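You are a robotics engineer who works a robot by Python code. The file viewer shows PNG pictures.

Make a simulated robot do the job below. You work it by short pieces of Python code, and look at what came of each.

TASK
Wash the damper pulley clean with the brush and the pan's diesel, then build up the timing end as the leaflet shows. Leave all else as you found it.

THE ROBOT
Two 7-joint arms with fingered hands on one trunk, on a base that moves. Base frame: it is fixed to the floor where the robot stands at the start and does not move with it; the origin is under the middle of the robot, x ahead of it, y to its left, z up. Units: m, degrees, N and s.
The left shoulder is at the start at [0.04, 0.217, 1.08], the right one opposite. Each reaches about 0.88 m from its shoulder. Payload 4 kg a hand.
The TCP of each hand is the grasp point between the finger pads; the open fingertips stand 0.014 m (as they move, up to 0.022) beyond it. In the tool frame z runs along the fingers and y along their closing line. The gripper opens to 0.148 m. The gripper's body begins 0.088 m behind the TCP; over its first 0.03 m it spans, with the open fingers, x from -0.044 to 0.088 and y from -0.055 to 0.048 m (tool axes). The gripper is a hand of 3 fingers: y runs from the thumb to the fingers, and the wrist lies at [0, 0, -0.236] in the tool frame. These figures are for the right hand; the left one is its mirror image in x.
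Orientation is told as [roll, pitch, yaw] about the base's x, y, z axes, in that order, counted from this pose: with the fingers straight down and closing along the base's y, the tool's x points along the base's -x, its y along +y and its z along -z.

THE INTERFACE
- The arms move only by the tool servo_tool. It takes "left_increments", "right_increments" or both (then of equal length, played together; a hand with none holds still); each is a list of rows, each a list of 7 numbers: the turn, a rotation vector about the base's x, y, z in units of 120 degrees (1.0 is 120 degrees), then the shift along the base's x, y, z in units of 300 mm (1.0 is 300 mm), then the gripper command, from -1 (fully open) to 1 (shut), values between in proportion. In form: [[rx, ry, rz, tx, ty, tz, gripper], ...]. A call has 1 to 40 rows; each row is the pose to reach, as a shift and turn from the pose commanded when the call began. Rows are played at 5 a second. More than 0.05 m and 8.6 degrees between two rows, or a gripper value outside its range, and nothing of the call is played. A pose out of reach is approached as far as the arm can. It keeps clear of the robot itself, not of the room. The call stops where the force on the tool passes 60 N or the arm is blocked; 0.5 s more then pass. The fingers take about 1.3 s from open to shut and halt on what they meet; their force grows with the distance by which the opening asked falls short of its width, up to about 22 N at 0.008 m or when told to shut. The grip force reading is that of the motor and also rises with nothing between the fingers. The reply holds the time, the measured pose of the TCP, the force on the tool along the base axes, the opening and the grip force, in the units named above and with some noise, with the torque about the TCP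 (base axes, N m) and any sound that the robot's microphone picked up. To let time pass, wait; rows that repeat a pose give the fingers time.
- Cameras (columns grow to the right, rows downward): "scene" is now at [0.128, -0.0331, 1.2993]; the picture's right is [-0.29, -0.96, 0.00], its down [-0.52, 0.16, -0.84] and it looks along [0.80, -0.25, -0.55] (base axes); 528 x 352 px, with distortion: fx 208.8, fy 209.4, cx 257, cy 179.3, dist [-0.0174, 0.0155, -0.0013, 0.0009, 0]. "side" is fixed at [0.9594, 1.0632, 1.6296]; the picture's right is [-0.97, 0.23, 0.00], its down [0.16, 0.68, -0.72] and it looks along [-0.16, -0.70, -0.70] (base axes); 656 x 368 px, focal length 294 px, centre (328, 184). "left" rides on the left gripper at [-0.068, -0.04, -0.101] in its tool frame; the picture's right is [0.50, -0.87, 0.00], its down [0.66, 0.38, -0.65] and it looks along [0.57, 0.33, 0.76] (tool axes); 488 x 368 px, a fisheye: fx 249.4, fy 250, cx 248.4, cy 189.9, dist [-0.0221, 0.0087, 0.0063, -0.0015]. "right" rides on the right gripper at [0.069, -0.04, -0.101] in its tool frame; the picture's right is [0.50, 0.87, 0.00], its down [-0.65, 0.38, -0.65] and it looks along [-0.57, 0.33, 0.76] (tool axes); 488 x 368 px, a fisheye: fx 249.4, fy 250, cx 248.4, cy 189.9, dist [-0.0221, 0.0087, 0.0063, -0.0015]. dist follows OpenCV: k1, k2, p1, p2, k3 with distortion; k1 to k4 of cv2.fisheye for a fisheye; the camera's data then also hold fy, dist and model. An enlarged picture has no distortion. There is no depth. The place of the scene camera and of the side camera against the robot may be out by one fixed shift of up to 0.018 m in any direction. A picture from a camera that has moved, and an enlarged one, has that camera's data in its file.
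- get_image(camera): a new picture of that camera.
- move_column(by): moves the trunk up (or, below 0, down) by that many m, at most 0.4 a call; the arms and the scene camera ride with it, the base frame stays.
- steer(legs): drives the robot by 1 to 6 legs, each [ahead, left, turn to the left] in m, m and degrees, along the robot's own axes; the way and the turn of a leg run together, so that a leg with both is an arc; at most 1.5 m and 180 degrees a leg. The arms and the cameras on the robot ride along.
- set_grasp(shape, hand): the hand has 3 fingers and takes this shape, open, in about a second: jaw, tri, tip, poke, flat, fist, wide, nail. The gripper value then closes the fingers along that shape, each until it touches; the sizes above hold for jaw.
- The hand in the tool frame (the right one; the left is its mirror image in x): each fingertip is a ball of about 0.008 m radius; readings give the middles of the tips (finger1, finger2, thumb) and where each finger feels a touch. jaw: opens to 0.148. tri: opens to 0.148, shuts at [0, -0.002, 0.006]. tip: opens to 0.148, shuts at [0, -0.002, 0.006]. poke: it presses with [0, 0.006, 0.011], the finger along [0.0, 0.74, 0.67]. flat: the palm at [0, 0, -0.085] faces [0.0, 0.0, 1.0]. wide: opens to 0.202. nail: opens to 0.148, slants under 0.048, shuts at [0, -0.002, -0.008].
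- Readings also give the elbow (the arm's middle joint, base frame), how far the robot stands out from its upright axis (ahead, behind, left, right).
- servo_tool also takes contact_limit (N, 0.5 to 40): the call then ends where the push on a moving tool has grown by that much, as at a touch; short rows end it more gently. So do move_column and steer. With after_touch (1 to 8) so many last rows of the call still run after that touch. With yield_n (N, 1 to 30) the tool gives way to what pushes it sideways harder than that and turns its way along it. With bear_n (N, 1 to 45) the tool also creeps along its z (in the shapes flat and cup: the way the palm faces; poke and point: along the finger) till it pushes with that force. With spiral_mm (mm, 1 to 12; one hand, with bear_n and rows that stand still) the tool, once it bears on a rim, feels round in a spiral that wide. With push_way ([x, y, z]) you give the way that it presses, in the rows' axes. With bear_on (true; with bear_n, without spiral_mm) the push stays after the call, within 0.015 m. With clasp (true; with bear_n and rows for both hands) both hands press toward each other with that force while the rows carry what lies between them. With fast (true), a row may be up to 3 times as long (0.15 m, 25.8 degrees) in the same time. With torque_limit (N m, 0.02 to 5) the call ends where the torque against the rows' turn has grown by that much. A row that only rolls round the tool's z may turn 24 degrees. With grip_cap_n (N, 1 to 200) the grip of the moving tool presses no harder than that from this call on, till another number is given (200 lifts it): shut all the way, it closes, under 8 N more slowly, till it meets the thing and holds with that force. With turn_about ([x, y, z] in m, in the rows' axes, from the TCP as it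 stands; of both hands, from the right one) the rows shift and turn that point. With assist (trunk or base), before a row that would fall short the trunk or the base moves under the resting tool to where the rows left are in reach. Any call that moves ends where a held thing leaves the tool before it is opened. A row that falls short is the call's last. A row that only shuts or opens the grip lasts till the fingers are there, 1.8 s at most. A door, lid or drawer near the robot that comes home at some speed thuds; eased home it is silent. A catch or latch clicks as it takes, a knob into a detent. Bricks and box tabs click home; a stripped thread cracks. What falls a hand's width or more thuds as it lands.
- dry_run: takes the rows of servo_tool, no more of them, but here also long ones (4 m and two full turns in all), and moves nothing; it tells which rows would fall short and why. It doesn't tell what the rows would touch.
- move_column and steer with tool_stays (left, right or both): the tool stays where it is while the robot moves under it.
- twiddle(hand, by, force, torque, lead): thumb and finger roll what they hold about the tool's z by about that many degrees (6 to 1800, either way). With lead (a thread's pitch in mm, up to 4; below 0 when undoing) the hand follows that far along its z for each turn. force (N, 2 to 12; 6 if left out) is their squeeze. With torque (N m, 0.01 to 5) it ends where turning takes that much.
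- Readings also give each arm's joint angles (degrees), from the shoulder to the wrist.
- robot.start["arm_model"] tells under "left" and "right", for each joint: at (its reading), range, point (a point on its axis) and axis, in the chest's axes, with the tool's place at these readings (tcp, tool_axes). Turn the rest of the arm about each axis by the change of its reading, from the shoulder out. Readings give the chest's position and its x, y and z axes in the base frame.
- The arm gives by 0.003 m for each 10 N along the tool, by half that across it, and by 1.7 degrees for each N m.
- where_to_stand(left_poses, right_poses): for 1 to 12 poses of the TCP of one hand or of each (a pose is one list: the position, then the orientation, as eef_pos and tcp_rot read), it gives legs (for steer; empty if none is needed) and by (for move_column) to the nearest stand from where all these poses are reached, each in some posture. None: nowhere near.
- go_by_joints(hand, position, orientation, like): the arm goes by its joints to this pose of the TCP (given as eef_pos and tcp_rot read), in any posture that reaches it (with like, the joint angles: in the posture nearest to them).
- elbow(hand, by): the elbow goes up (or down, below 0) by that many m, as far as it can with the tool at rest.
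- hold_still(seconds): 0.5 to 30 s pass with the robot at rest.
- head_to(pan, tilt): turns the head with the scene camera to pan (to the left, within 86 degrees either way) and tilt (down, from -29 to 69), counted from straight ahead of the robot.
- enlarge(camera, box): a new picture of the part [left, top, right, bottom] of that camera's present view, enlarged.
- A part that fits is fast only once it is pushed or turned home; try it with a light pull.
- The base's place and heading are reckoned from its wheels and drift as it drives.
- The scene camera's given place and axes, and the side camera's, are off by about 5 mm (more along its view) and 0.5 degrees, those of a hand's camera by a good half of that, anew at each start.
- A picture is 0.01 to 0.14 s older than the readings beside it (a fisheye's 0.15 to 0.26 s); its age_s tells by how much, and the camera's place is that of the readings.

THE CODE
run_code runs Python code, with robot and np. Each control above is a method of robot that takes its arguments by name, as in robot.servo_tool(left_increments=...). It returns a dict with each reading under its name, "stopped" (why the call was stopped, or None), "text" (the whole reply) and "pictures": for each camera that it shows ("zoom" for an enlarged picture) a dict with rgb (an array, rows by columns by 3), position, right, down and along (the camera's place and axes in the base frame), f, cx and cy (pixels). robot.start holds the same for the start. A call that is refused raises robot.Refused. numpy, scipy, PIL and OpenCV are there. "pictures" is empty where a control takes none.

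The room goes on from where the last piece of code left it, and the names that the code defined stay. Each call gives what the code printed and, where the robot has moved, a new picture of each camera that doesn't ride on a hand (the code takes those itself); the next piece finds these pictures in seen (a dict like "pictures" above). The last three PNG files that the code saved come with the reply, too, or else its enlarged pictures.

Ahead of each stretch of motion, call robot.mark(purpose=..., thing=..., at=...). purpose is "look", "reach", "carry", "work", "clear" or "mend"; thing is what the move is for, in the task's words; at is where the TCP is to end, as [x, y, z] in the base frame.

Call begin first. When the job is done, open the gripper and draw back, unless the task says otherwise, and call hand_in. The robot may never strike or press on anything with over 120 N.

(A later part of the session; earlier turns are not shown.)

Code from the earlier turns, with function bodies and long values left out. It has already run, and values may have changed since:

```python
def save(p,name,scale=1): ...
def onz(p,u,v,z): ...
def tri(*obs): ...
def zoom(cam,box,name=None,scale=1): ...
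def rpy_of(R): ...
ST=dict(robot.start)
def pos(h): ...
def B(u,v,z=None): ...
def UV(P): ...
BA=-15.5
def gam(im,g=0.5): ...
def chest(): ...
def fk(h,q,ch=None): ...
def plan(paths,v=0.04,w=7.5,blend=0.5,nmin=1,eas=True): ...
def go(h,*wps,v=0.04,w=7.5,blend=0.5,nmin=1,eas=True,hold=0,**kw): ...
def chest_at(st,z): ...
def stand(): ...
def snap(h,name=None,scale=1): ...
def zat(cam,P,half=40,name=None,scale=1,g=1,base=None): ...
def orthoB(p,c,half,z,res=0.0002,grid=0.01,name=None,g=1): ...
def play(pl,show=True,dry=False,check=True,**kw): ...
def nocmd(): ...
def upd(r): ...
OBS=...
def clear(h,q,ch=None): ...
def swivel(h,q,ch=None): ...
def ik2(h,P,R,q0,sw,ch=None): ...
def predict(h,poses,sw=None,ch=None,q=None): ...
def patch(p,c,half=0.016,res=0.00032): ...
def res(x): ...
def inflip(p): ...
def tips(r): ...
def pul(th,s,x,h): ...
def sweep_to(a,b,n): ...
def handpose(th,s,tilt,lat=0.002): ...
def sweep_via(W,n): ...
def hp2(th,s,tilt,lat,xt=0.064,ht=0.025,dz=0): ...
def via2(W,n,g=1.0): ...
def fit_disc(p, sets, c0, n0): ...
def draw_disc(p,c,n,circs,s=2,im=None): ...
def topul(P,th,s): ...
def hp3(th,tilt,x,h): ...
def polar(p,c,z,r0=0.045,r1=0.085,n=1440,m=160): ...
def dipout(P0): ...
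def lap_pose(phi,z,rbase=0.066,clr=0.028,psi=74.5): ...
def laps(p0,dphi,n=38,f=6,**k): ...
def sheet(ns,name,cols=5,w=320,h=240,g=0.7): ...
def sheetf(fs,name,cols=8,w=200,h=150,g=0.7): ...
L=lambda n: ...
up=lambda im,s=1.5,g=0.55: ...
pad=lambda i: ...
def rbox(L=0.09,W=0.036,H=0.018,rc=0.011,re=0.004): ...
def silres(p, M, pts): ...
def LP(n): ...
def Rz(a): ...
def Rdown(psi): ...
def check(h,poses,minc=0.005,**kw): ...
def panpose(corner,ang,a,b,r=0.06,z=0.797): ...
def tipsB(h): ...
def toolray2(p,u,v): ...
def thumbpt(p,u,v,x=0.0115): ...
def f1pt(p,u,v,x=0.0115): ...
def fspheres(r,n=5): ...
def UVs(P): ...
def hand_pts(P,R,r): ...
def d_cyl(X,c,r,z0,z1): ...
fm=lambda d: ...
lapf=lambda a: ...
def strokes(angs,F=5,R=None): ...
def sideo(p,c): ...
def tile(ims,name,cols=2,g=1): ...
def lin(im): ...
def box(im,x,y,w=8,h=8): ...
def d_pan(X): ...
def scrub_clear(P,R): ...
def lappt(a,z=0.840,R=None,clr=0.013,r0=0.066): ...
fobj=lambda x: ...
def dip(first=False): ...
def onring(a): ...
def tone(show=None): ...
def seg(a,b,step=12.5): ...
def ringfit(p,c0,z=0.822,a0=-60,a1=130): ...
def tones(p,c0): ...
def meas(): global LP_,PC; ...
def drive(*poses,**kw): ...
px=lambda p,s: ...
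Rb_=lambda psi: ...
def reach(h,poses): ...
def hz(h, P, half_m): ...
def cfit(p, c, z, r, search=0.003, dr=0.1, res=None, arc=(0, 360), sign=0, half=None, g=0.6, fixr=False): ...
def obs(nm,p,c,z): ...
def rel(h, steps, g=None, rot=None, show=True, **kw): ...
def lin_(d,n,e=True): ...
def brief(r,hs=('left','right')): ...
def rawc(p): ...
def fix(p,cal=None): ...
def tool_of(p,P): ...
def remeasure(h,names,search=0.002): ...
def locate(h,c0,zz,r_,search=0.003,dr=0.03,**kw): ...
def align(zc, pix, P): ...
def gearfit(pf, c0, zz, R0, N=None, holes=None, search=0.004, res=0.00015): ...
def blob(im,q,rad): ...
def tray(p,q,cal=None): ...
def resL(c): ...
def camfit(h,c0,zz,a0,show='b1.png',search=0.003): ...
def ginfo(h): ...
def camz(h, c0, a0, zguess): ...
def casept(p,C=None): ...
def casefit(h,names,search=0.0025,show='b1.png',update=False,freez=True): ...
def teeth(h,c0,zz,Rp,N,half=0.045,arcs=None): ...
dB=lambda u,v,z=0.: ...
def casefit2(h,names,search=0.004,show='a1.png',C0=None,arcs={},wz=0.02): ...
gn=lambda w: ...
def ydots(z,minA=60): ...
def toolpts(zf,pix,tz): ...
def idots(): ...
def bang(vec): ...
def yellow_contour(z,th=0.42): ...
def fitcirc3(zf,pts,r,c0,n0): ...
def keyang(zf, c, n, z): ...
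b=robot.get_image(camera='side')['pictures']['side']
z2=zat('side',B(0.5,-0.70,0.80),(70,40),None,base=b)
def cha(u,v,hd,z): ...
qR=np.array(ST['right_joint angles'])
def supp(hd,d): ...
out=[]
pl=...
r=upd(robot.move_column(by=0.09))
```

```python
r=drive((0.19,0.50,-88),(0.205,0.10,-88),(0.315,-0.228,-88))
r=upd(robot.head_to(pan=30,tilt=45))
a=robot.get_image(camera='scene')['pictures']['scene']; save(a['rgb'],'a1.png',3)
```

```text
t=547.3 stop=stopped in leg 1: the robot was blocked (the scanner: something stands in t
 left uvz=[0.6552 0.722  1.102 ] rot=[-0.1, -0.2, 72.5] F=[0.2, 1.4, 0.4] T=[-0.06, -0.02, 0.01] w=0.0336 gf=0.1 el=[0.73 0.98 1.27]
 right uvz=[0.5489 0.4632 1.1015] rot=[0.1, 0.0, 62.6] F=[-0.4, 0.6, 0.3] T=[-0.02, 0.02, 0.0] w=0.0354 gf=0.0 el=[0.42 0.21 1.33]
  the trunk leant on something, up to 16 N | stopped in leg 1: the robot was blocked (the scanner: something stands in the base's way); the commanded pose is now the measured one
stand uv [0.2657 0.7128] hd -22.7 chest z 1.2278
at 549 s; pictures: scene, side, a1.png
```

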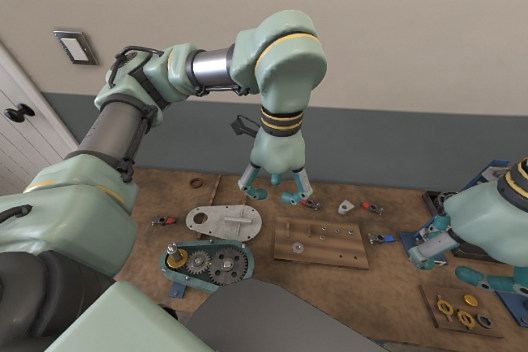

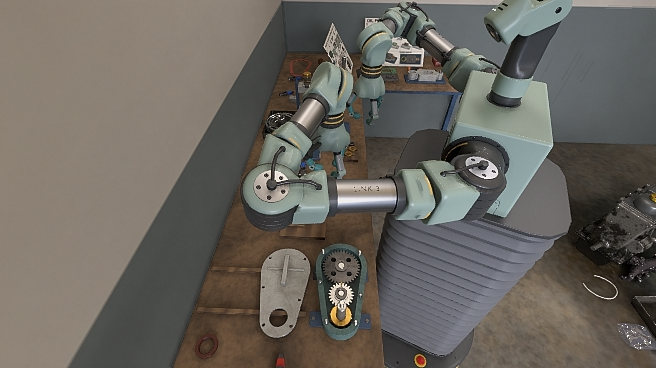

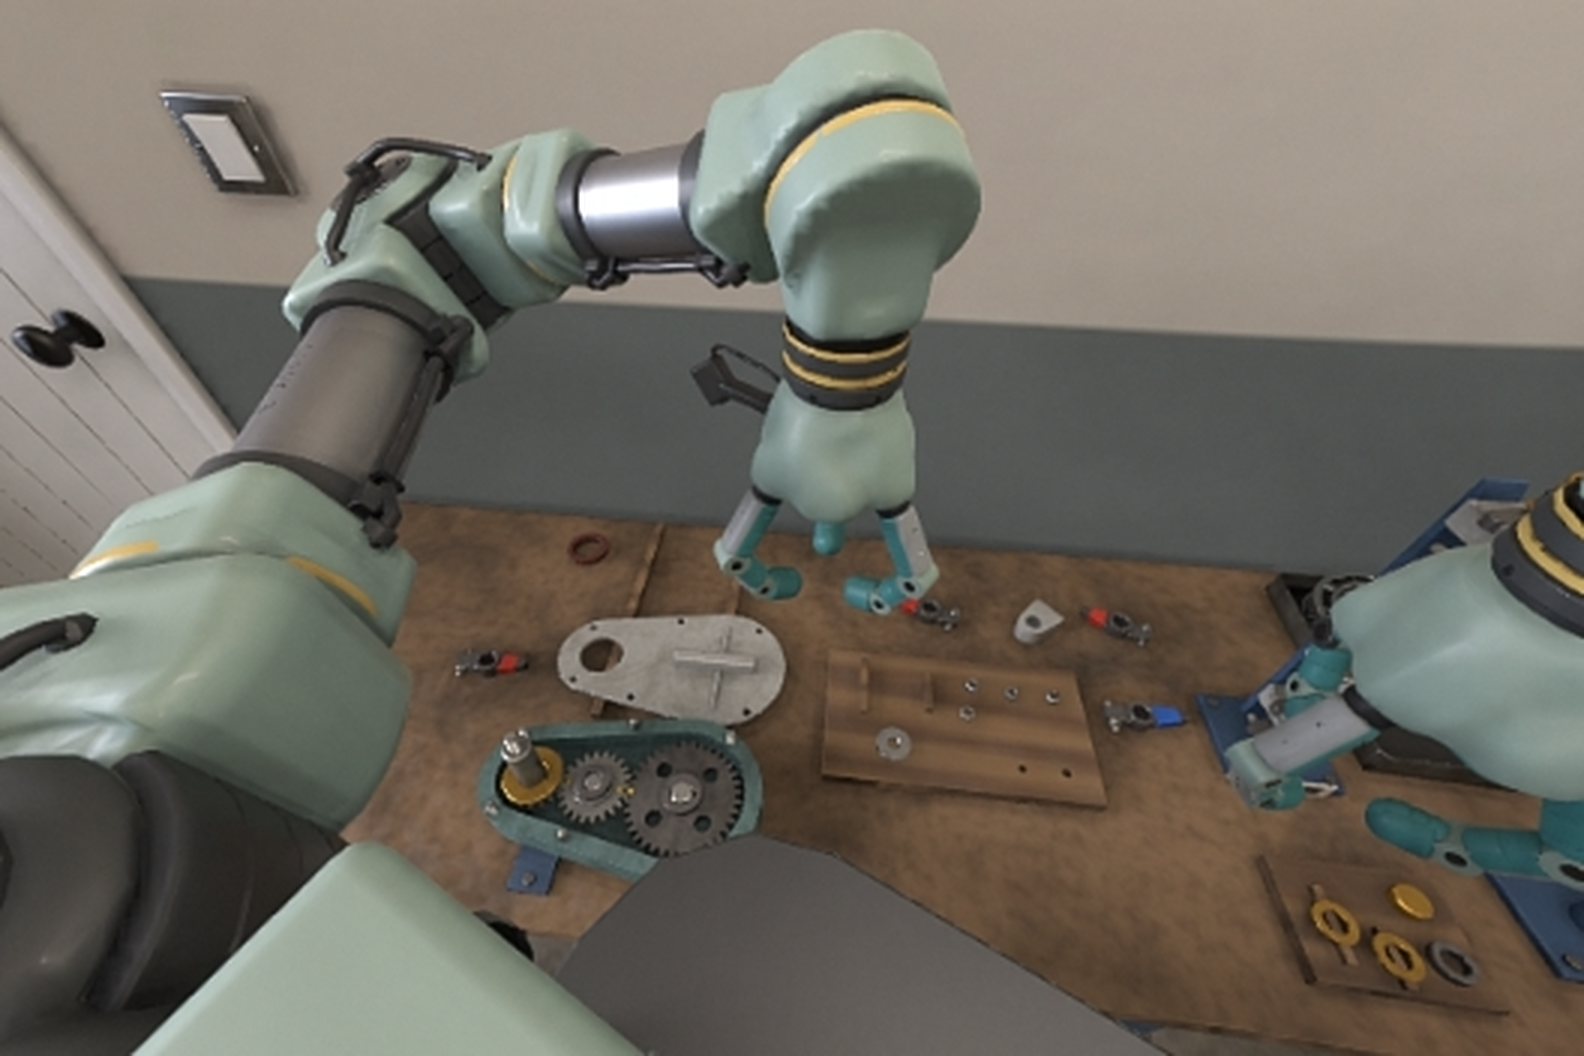

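```python
b=seen['side']
for q in ((580,240),(590,290),(620,300),(560,175)): print(q,UV(onz(b,q[0],q[1],0.0)))
def pathcheck(poses):
    x,y,h=ST['robot x, y, heading']; cur=np.r_[UV([x,y])[:2],h-BA]; worst=[9,9,9]
    for p in poses:
        p=np.array(p,float); th=np.radians((p[2]-cur[2]+180)%360-180); c,s=np.cos(np.radians(cur[2])),np.sin(np.radians(cur[2])); Rm=np.array([[c,-s],[s,c]]); d=Rm.T@(p[:2]-cur[:2])
        V=lambda t:np.array([[np.sin(t),-(1-np.cos(t))],[1-np.cos(t),np.sin(t)]])/t if abs(t)>1e-4 else np.eye(2)
        tw=np.linalg.solve(V(th),d); w=[9,9,9]; umin=9
        for t in np.linspace(0.02,1,50):
            q=cur[:2]+Rm@V(th*t)@tw*t; hd=cur[2]+np.degrees(th)*t
            w=np.minimum(w,[0.500-q[0]-supp(hd,0),q[1]+0.487-supp(hd,-90),min(np.hypot(q[0]-a,q[1]-bb) for a,bb in((0.54,0.32),(0.56,-0.515),(0.54,1.2)))-0.296]); umin=min(umin,q[0])
        print(p,'gap bench %.3f side %.3f legs %.3f'%tuple(w),'umin %.2f'%umin); cur=p
legs=[(0.17,0.66,-22.7),(0.15,0.40,-88),(0.205,0.08,-88),(0.31,-0.228,-88)]
pathcheck(legs)
```

```text
(580, 240) [-0.9839  0.0768  0.    ]
(590, 290) [-0.8437  0.4297 -0.    ]
(620, 300) [-0.9779  0.4832  0.    ]
(560, 175) [-1.1843 -0.5693  0.    ]
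[  0.17   0.66 -22.7 ] gap bench -0.007 side 0.939 legs 0.183 umin 0.17
[  0.15   0.4  -88.  ] gap bench 0.064 side 0.659 legs 0.087 umin 0.15
[  0.205   0.08  -88.   ] gap bench 0.132 side 0.339 legs 0.075 umin 0.15
[  0.31   -0.228 -88.   ] gap bench 0.027 side 0.031 legs 0.085 umin 0.21
at 549 s; pictures: none, as the robot has not moved
```

```python
r=drive(*legs)
a=robot.get_image(camera='scene')['pictures']['scene']; save(a['rgb'],'a1.png',3)
```

```text
t=556.8 stop=None
 left uvz=[ 0.5016 -0.5869  1.102 ] rot=[0.2, -0.2, 7.9] F=[-0.9, -0.5, -0.4] T=[0.05, 0.04, 0.01] w=0.0336 gf=0.2 el=[ 0.76 -0.55  1.27]
 right uvz=[ 0.2219 -0.6022  1.1014] rot=[0.2, 0.0, -2.2] F=[-0.4, 0.1, -0.9] T=[0.03, 0.0, 0.03] w=0.0354 gf=0.2 el=[-0.06 -0.59  1.33]
  the trunk leant on something, up to 6 N
stand uv [ 0.3249 -0.2353] hd -87.4 chest z 1.2269
at 557 s; pictures: scene, side, a1.png
```

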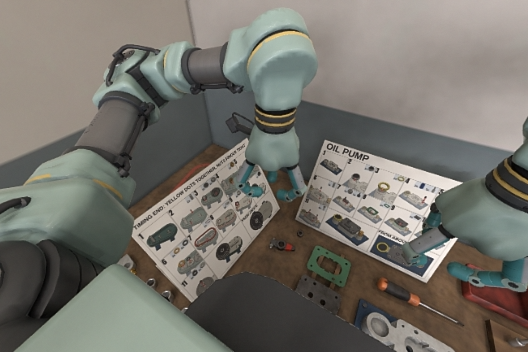

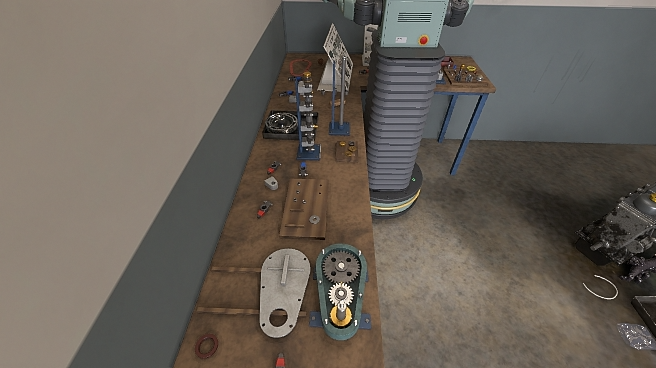

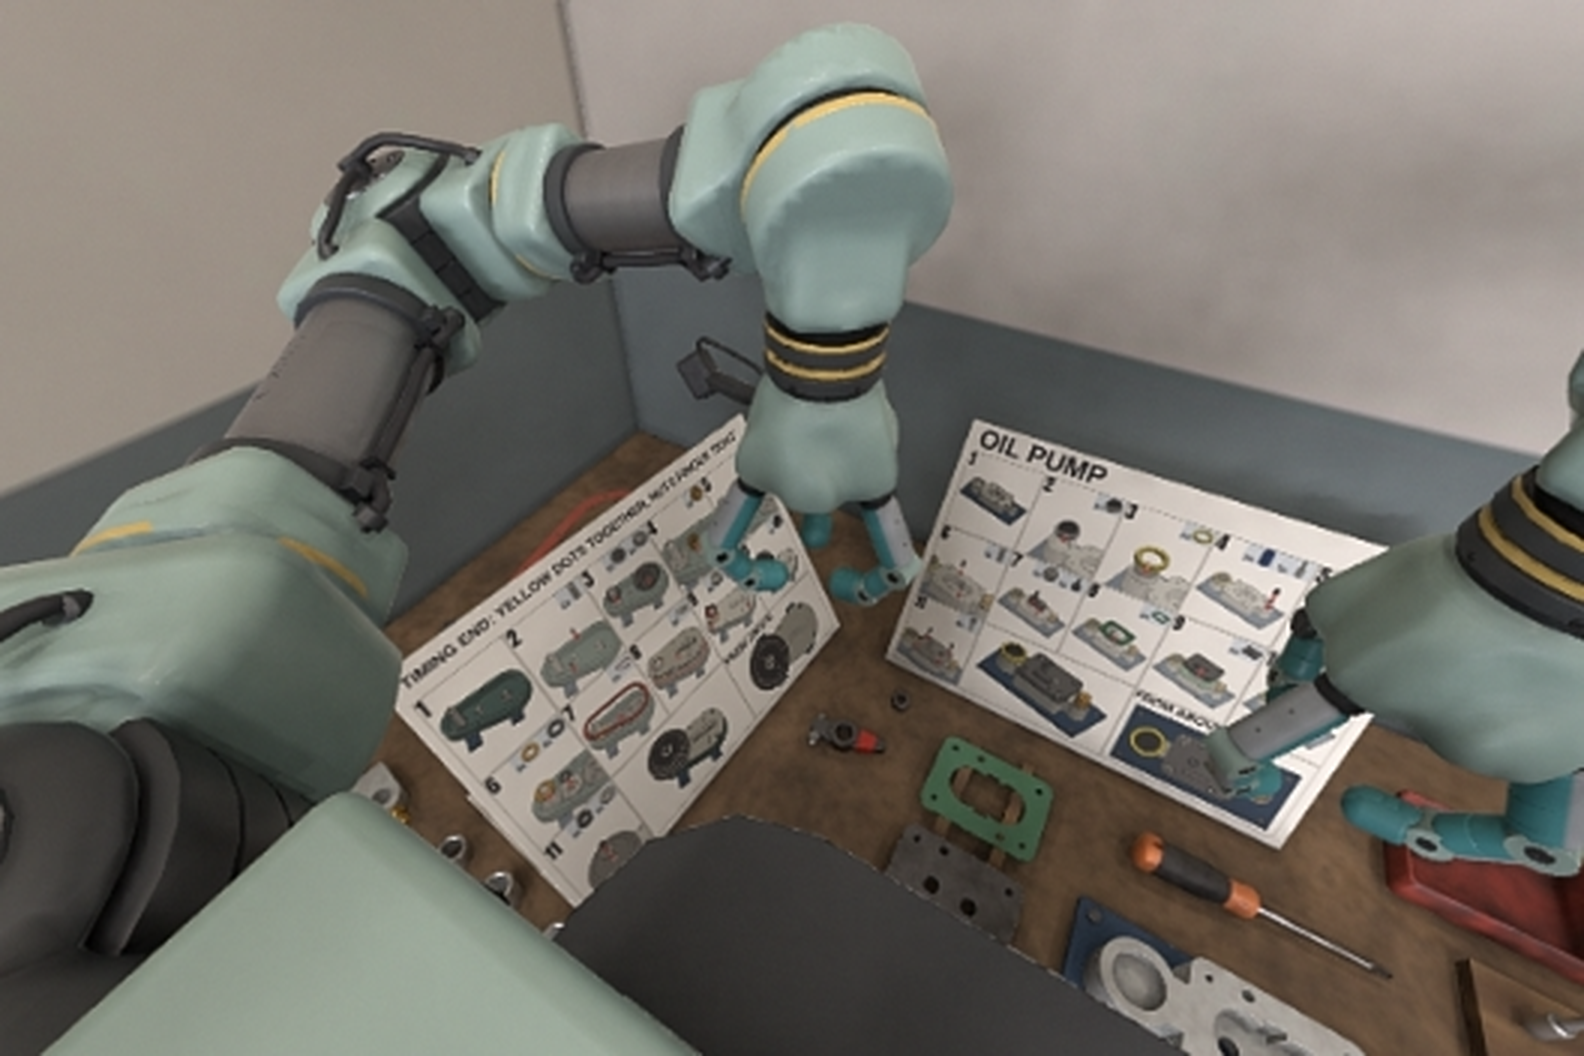

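```python
z=zoom('side',[330,60,450,130]); save(gam(z['rgb'],0.6),'a1.png',2)
pl_=snap('left'); pr_=snap('right')
tile([up(pl_['rgb'],1.9,0.7),up(pr_['rgb'],1.9,0.7)],'a2.png',2)
zn=zat('scene',B(0.44,-0.747,0.78),(30,20),'a3.png',g=0.7,scale=2)
```

```text
at 557 s; pictures: a1.png, a2.png, a3.png
```

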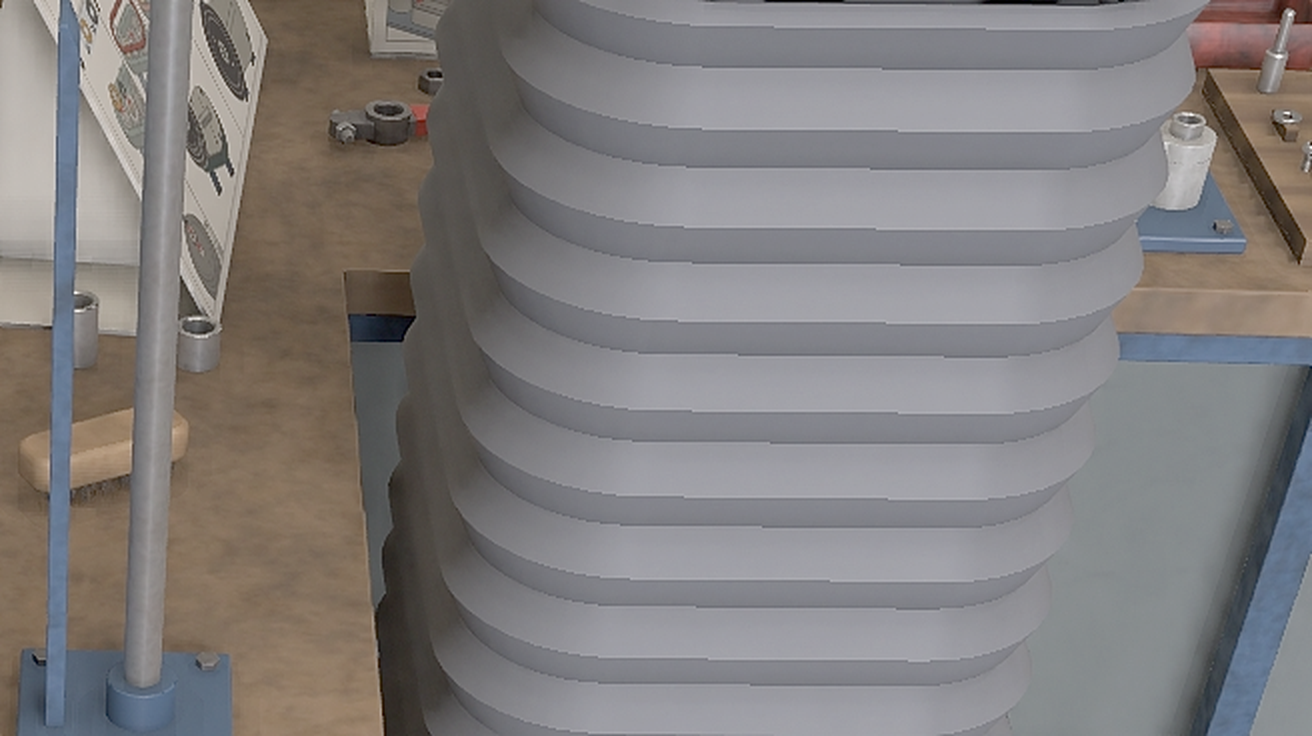

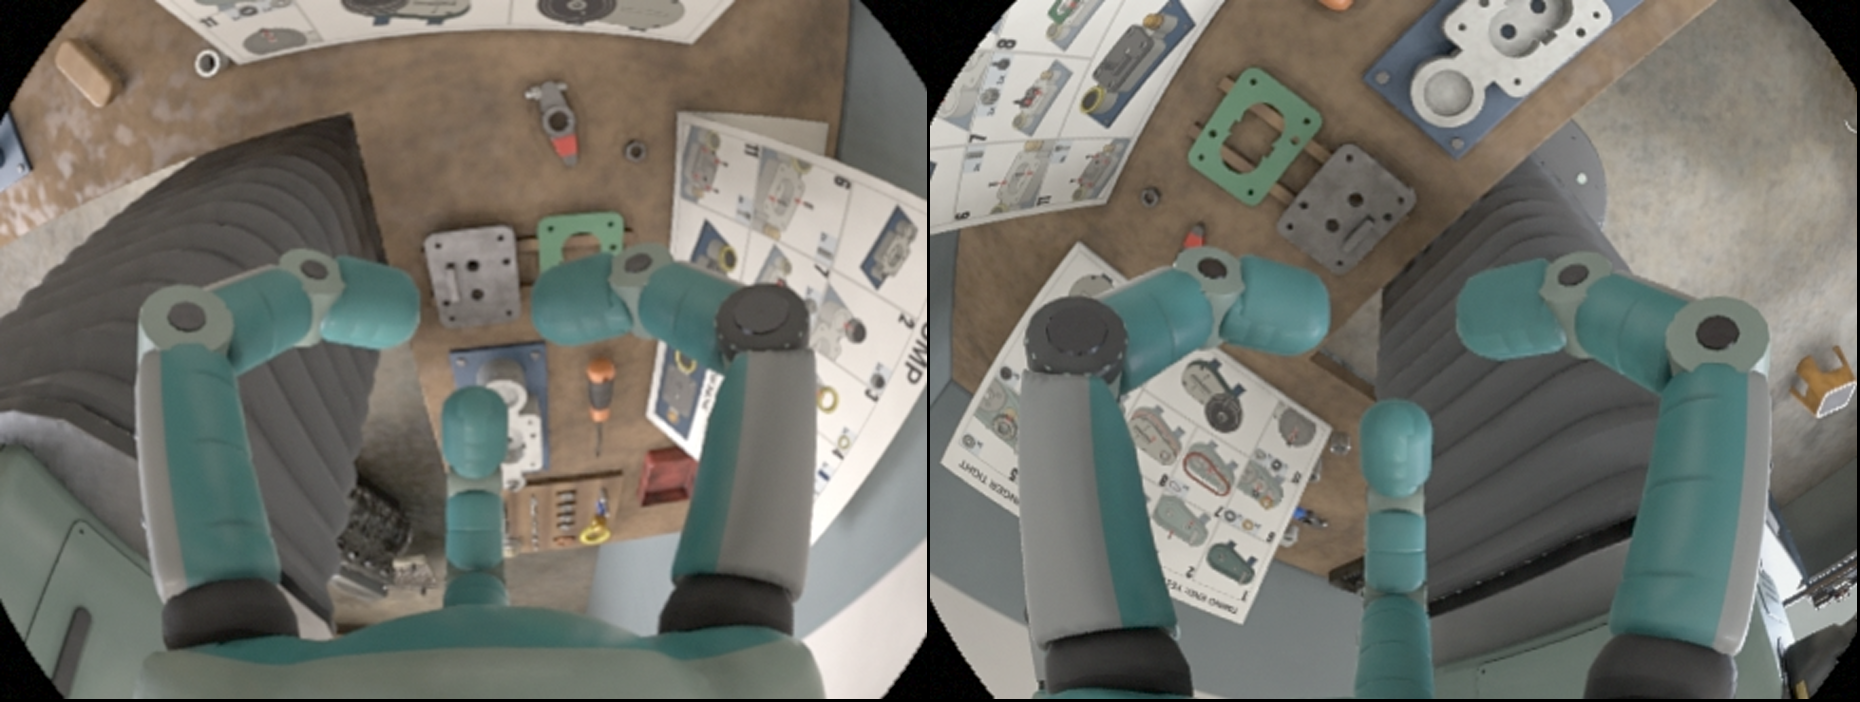

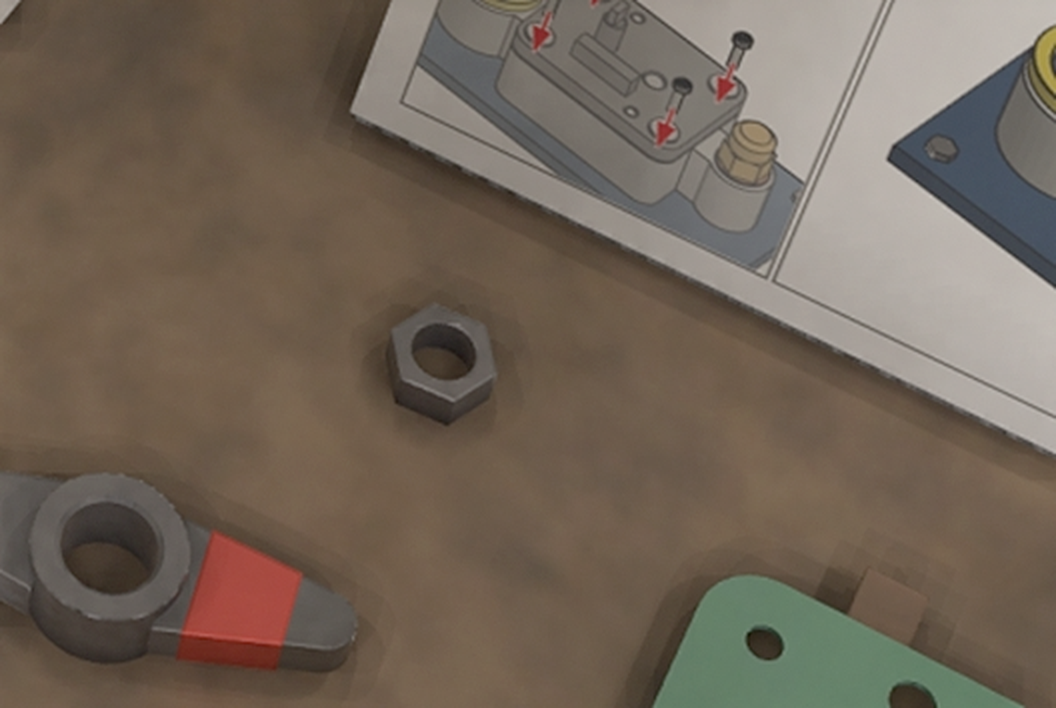

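```python
fl,fr=fix(pl_),fix(pr_); sc=a
L_=lambda x,y:(fl,(x+.5)/1.9-.5,(y+.5)/1.9-.5); R_=lambda x,y:(fr,(x-930+.5)/1.9-.5,(y+.5)/1.9-.5); S_=lambda x,y:(sc,(x+.5)/3-.5,(y+.5)/3-.5)
for nm,obs_ in (('nut',(L_(636,150),R_(1151,196))),('nut s',(L_(636,150),S_(900,699))),('botfar',(L_(693,42),R_(1080,242))),('botfar s',(S_(841,627),R_(1080,242))),('botnear',(L_(238,65),R_(1331,430))),('topfar',(S_(741,415),R_(942,463))),('pumpBL',(L_(678,113),R_(1107,204)))):
    o=tri(*obs_); print(nm,UV(o[0]) if isinstance(o,tuple) else UV(o),o[1] if isinstance(o,tuple) else '')
for zz in (1.02,1.03,1.04): print(zz,'topnear',UV(onz(*R_(1244,623),zz)),'topfar',UV(onz(*R_(942,463),zz)),'pumpTL',UV(onz(*S_(975,420),zz+0.012)))
save(orthoB(fl,(0.43,-0.72),(0.1,0.12),0.768,res=0.0003,grid=0.02,g=0.7),'a1.png')
```

```text
nut [ 0.4519 -0.7399  0.7644] [0.0008, 0.0008]
nut s [ 0.4561 -0.7363  0.7836] [0.0021, 0.0021]
botfar [ 0.5633 -0.7966  0.7649] [0.0024, 0.0024]
botfar s [ 0.562  -0.7966  0.7697] [0.0046, 0.0046]
botnear [ 0.594  -0.3798  0.7701] [0.0005, 0.0005]
topfar [ 0.7166 -0.8102  1.0273] [0.0047, 0.0047]
pumpBL [ 0.4914 -0.7817  0.7678] [0.0011, 0.0011]
1.02 topnear [ 0.7572 -0.3809  1.02  ] topfar [ 0.7277 -0.8106  1.02  ] pumpTL [ 0.4974 -0.9396  1.032 ]
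1.03 topnear [ 0.7232 -0.3965  1.03  ] topfar [ 0.6954 -0.8015  1.03  ] pumpTL [ 0.4943 -0.9244  1.042 ]
1.04 topnear [ 0.6892 -0.4121  1.04  ] topfar [ 0.6631 -0.7924  1.04  ] pumpTL [ 0.4913 -0.9093  1.052 ]
at 557 s; pictures: a1.png
```

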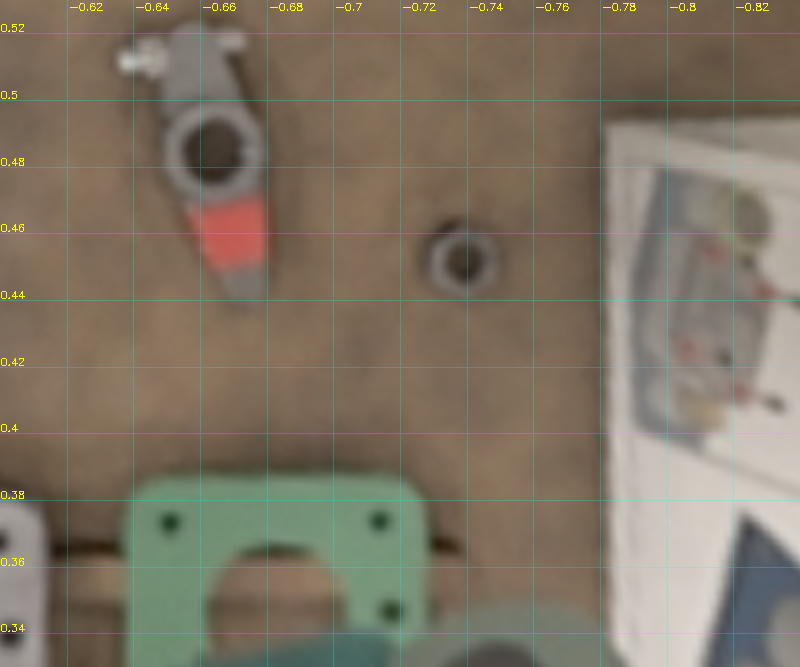

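```python
OBS.update(leafL=(B(0.594,-0.38,0.765),B(0.742,-0.39,1.027),0.004),leafT=(B(0.742,-0.39,1.027),B(0.712,-0.808,1.027),0.004),leaf2=(B(0.58,-0.58,0.765),B(0.728,-0.59,1.027),0.004),
           pumpL=(B(0.492,-0.781,0.765),B(0.494,-0.93,1.027),0.004),pumpM=(B(0.42,-0.781,0.765),B(0.42,-0.93,1.027),0.004))
for k in ('pole','strip','pattern'): pass
for psi in (-60,180): predict('right',[(B(0.4525,-0.739,0.81),Rb_(psi)),(B(0.4525,-0.739,0.775),Rb_(psi))])
predict('left',[(B(0.70,-0.64,1.10),Rb_(50)),(B(0.866,-0.70,1.08),Rb_(79.4)),(B(0.866,-0.72,0.9),Rb_(79.4)),(B(0.866,-0.72,0.762),Rb_(79.4))])
predict('left',[(B(0.866,-0.70,1.08),Rb_(79.4)),(B(0.866,-0.72,0.9),Rb_(79.4)),(B(0.866,-0.72,0.762),Rb_(79.4))],sw=25)
```

```text
[ 0.4525 -0.739   0.81  ] q [  76.   -9. -104.   57. -122.   87.   54.] err 0.000 sw 4 el [ 0.21 -0.63  1.13] (np.float64(0.054), 'hand-pumpM')
[ 0.4525 -0.739   0.775 ] q [  72.  -11. -105.   51. -121.   83.   53.] err 0.000 sw 4 el [ 0.22 -0.62  1.11] (np.float64(0.038), 'hand-pumpM')
[ 0.4525 -0.739   0.81  ] q [  74.   -9. -100.   57. -126.   90.  172.] err 0.000 sw -0 el [ 0.21 -0.62  1.12] (np.float64(0.053), 'hand-pumpM')
[ 0.4525 -0.739   0.775 ] q [  72.  -11. -105.   51. -121.   83.  172.] err 0.000 sw 4 el [ 0.22 -0.62  1.11] (np.float64(0.037), 'hand-pumpM')
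[ 0.7  -0.64  1.1 ] q [  98.   65.  -79.  112. -130.  133.   99.] err 0.000 sw -10 el [ 0.87 -0.43  1.26] (np.float64(0.108), 'elbow-wall')
[ 0.866 -0.7    1.08 ] q [  96.   66.  -82.   77. -139.  131.   92.] err 0.000 sw -10 el [ 0.87 -0.43  1.25] (np.float64(0.088), 'elbow-wall')
[ 0.866 -0.72   0.9  ] q [  62.   61.  -61.   71. -139.  109.  101.] err 0.000 sw -10 el [ 0.86 -0.44  1.15] (np.float64(0.074), 'upper-leafL')
[ 0.866 -0.72   0.762] q [  49.   51.  -56.   55. -138.   91.  101.] err 0.000 sw -10 el [ 0.82 -0.45  1.07] (np.float64(0.011), 'upper-leafT')
[ 0.866 -0.7    1.08 ] q [ 134.   58. -145.   77.  -95.   96.  106.] err 0.000 sw 25 el [ 0.85 -0.42  1.35] (np.float64(0.104), 'elbow-wall')
[ 0.866 -0.72   0.9  ] q [  98.   60. -123.   71. -100.   79.  114.] err 0.000 sw 25 el [ 0.86 -0.46  1.24] (np.float64(0.087), 'hand-leafT')
[ 0.866 -0.72   0.762] q [  71.   53. -106.   55. -100.   68.  111.] err 0.000 sw 25 el [ 0.83 -0.48  1.14] (np.float64(0.036), 'hand-bench')
at 557 s; pictures: none, as the robot has not moved
```

```python
robot.mark(purpose='reach',thing='big nut and gasket',at=list(B(0.4525,-0.739,0.762)))
pl=plan({'left':[(B(0.70,-0.64,1.10),Rb_(52),gn(0.03)),(B(0.866,-0.70,1.06),Rb_(79.4),gn(0.03))],
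         'right':[(B(0.30,-0.64,1.04),Rb_(-10),gn(0.032)),(B(0.43,-0.715,0.88),Rb_(-55),gn(0.031)),(B(0.4525,-0.739,0.79),Rb_(-60),gn(0.031))]})
for h in pl: pl[h]+=[pl[h][-1]]*2
r=play(pl)
r=upd(robot.elbow(hand='left',by=0.10)); nocmd(); brief(r,('left',)); q=np.array(ST['left_joint angles']); print(q,swivel('left',q))
m=locate('right',(0.4525,-0.739),0.7715,0.0058,search=0.004,dr=0.1)
save(gam(hz('right',m['P'],0.04)['rgb'],0.7),'a1.png',2)
p=snap('left'); save(gam(p['rgb'],0.7),'a2.png',2)
zg=hz('left',B(0.91,-0.72,0.763),0.16); save(orthoB(fix(zg),(0.90,-0.72),(0.14,0.22),0.763,res=0.0003,grid=0.02,g=0.7),'a3.png')
```

```text
t=561.1 stop=None
 left uvz=[ 0.8644 -0.7003  1.0607] rot=[-0.1, 0.1, 63.8] F=[0.05, 0.17, 0.03] T=[0.0, -0.02, 0.0] w=0.0316 gf=0.0 el=[ 0.87 -0.42  1.25]
 right uvz=[ 0.4504 -0.7359  0.7875] rot=[0.0, -0.1, -75.2] F=[-0.05, -0.18, -0.39] T=[0.02, 0.01, -0.02] w=0.0318 gf=0.0 el=[ 0.2  -0.61  1.1 ]
t=563.1 stop=None
 left uvz=[ 0.8642 -0.7006  1.0608] rot=[0.0, 0.1, 63.8] F=[0.2, -0.2, -0.2] T=[0.04, 0.0, -0.01] w=0.0316 gf=0.1 el=[ 0.85 -0.42  1.34]
[ 131.8   58.9 -145.1   77.7  -94.2   93.1   55.3] 25.349165971061527
at [ 0.4507 -0.7366] r 0.0055 from tcp uvz [ 0.0004 -0.0002 -0.0171] tool [-0.0003  0.0003  0.0171]
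at 563 s; pictures: scene, side, a1.png, a2.png, a3.png
```

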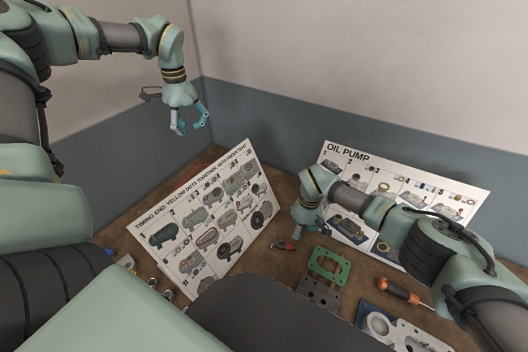

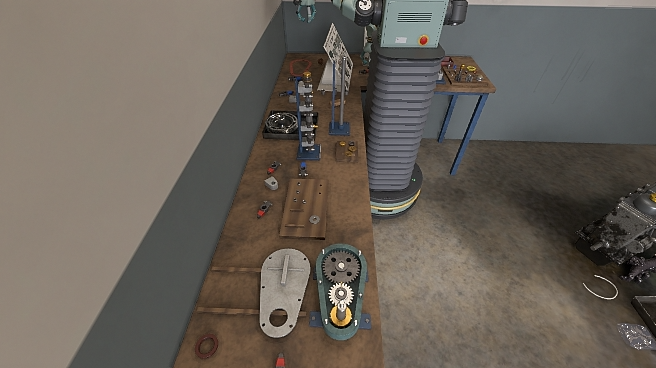

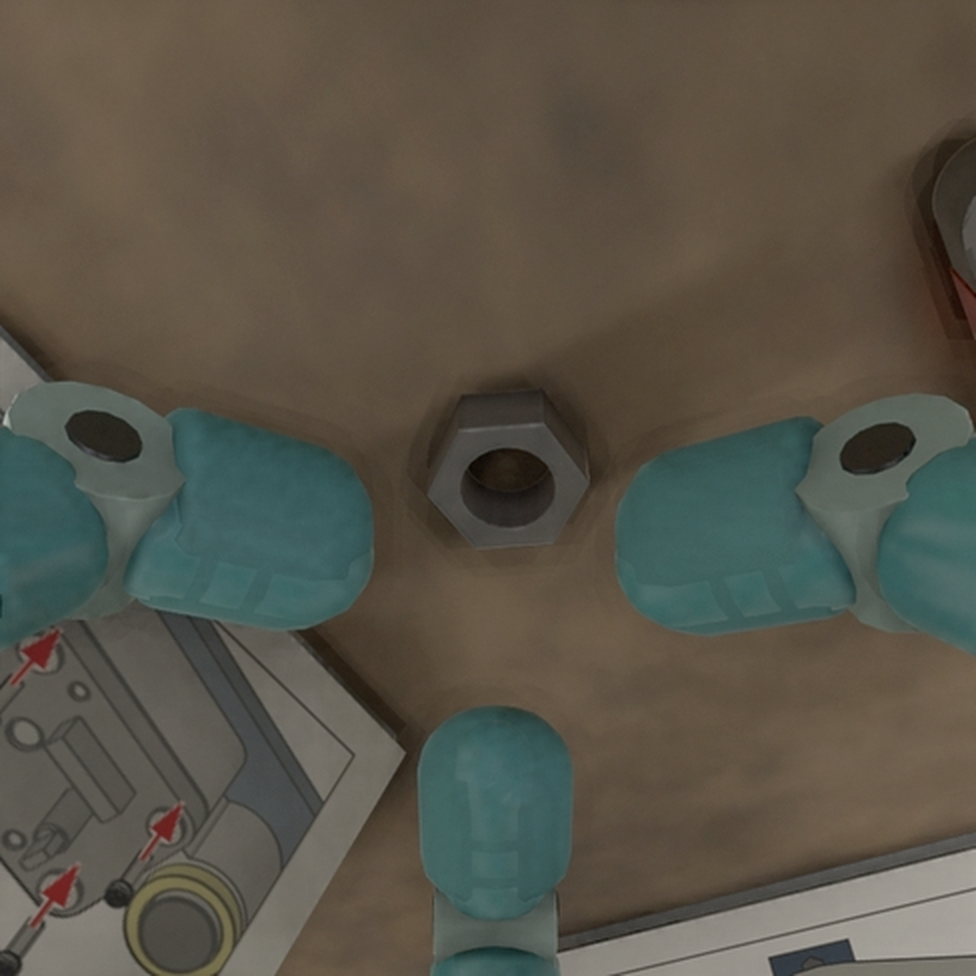

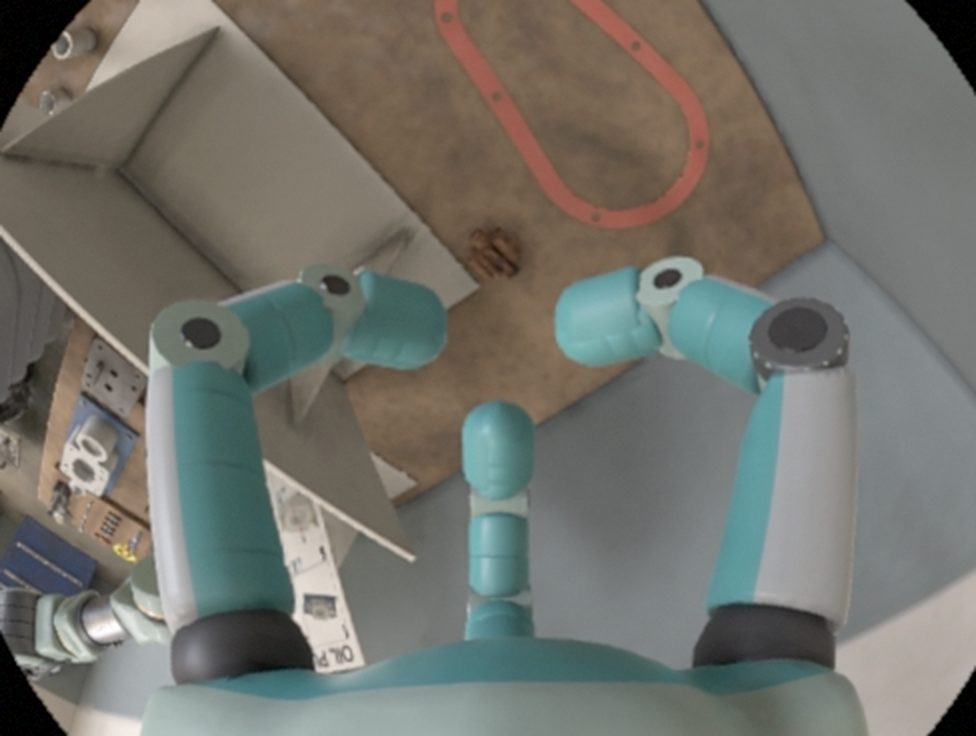

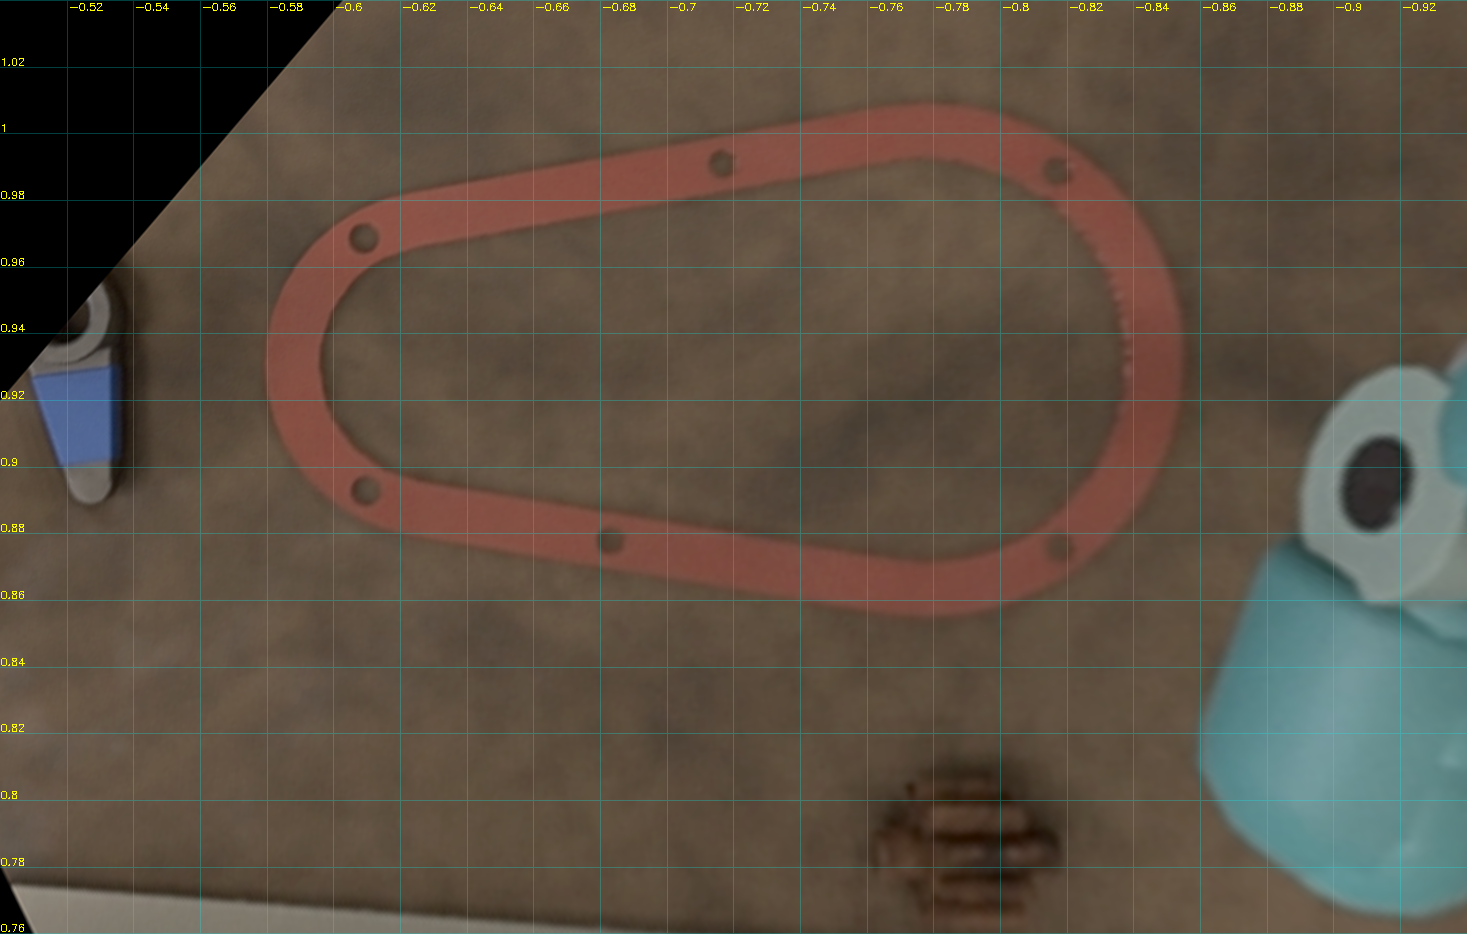

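```python
robot.mark(purpose='reach',thing='big nut',at=list(B(0.4507,-0.7366,0.762)))
r=rel('right',lin_(dB(0.0,0.0003,-0.021),4),g=gn(0.030),show=False)
r=rel('right',lin_([0,0,-0.009],4,False),contact_limit=2.5)
r=rel('right',[[0,0,0]]*2,g=1.0,grip_cap_n=7,bear_n=2); ginfo('right')
robot.mark(purpose='reach',thing='gasket',at=list(B(0.866,-0.724,0.762)))
pl=plan({'left':[(B(0.866,-0.72,0.97),Rb_(80.9),gn(0.036)),(B(0.866,-0.724,0.87),Rb_(80.9),gn(0.040))],
         'right':[(pos('right')+[0,0,0.04],Rb_(-60),1),(B(0.40,-0.70,0.88),Rb_(-50),1),(B(0.26,-0.61,0.98),Rb_(0),1)]})
r=play(pl); q=np.array(ST['left_joint angles']); print(q,swivel('left',q),clear('left',q)); stand()
predict('left',[(B(0.866,-0.724,0.80),Rb_(80.9)),(B(0.866,-0.724,0.762),Rb_(80.9))])
save(gam(hz('right',pos('right'),0.03)['rgb'],0.7),'a1.png',2)
```

```text
t=566.1 stop=stopped in row 4 (right hand): the force on the tool changed by as much as 
 right uvz=[ 0.4515 -0.737   0.7595] rot=[0.0, -0.1, -75.2] F=[-0.3, -0.4, 0.2] T=[-0.02, 0.02, -0.01] w=0.0315 gf=0.1 el=[ 0.22 -0.6   1.08]
t=568.0 stop=None
 right uvz=[ 0.4514 -0.7379  0.7581] rot=[0.0, -0.1, -75.2] F=[-0.32, 0.27, 2.92] T=[0.01, 0.03, -0.01] w=0.0171 gf=7.3 el=[ 0.22 -0.6   1.08]
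   touch=[[0.0087, 0.0049, -0.0068], [-0.0094, 0.005, -0.008], [0.001, -0.0108, -0.0087]]
  tips [[0.0134, 0.0068, -0.0091], [-0.012, 0.0073, -0.0091], [0.0002, -0.016, -0.0093]]
t=571.0 stop=None
 left uvz=[ 0.8663 -0.7226  0.8697] rot=[0.0, -0.2, 65.5] F=[0.2, -0.5, 0.5] T=[-0.03, 0.01, 0.0] w=0.04 gf=0.1 el=[ 0.85 -0.47  1.22]
 right uvz=[ 0.2614 -0.6095  0.9806] rot=[-0.4, 0.0, -15.7] F=[-0.3, -0.6, 0.1] T=[0.0, -0.05, -0.04] w=0.0171 gf=7.3 el=[-0.02 -0.63  1.25]
   touch=[[0.0078, 0.0045, -0.009], [-0.0085, 0.0039, -0.0091], [0.0001, -0.0092, -0.0094]]
[  93.    58.4 -121.    67.   -98.1   76.4   62.1] 26.016964189511302 (np.float64(0.089), 'hand-leafT')
stand uv [ 0.3212 -0.2363] hd -87.5 chest z 1.2264
[ 0.866 -0.724  0.8  ] q [  79.   55. -112.   58.  -99.   71.  113.] err 0.000 sw 26 el [ 0.83 -0.48  1.17] (np.float64(0.074), 'hand-bench')
[ 0.866 -0.724  0.762] q [  72.   52. -108.   52.  -98.   68.  111.] err 0.000 sw 26 el [ 0.82 -0.49  1.14] (np.float64(0.036), 'hand-bench')
at 571 s; pictures: scene, side, a1.png
```

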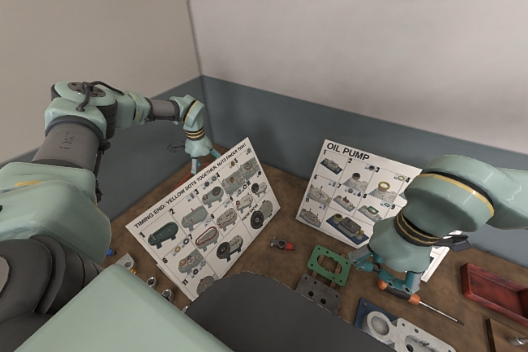

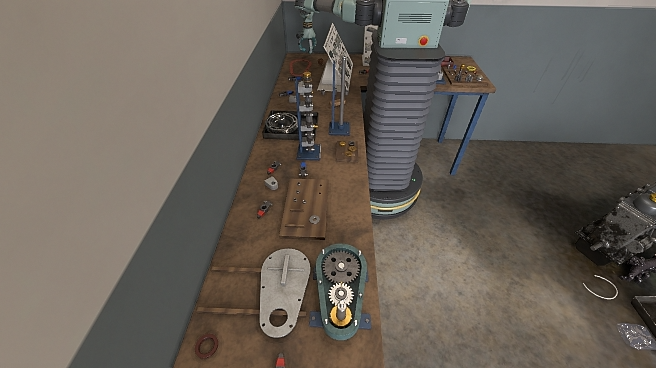

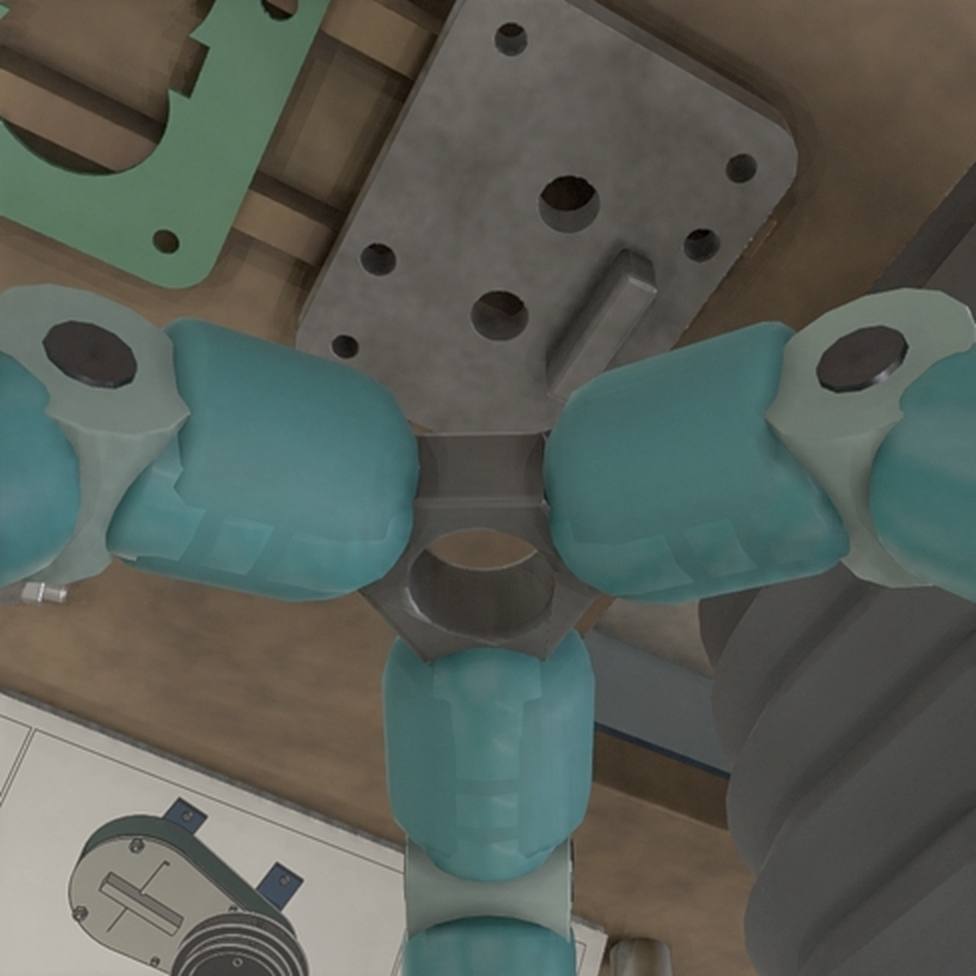

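```python
p_,R_,_=fk('left',np.array(ST['left_joint angles'])); print(UV(p_),rpy_of(R_),ST['left_tcp_rot'])
r=go('left',(B(0.866,-0.724,0.782),Rb_(80.9),gn(0.040)),hold=3)
q=np.array(ST['left_joint angles']); print(q,swivel('left',q),clear('left',q))
z=hz('left',B(0.87,-0.724,0.762),0.05); zf=fix(z); print(UV(zf['tcp']))
save(orthoB(zf,(0.87,-0.724),0.05,0.7615,res=0.0001,grid=0.01,g=0.7),'a1.png')
zs=zat('side',B(0.82,-0.6,0.95),(60,34),'a2.png',g=0.7,scale=2)
```

```text
[ 0.8668 -0.7197  0.8732] [ 0.278   0.3979 13.4623] [0.0, -0.2, 65.5]
t=572.3 stop=None
 left uvz=[ 0.8652 -0.7244  0.7833] rot=[0.0, -0.2, 65.5] F=[-0.24, -0.16, -0.39] T=[-0.01, 0.04, -0.02] w=0.04 gf=0.0 el=[ 0.83 -0.49  1.17]
[  79.2   53.2 -116.9   56.8  -92.9   66.8   60.7] 30.621273784079563 (np.float64(0.061), 'hand-bench')
[ 0.865  -0.7237  0.7846]
at 572 s; pictures: scene, side, a1.png, a2.png
```

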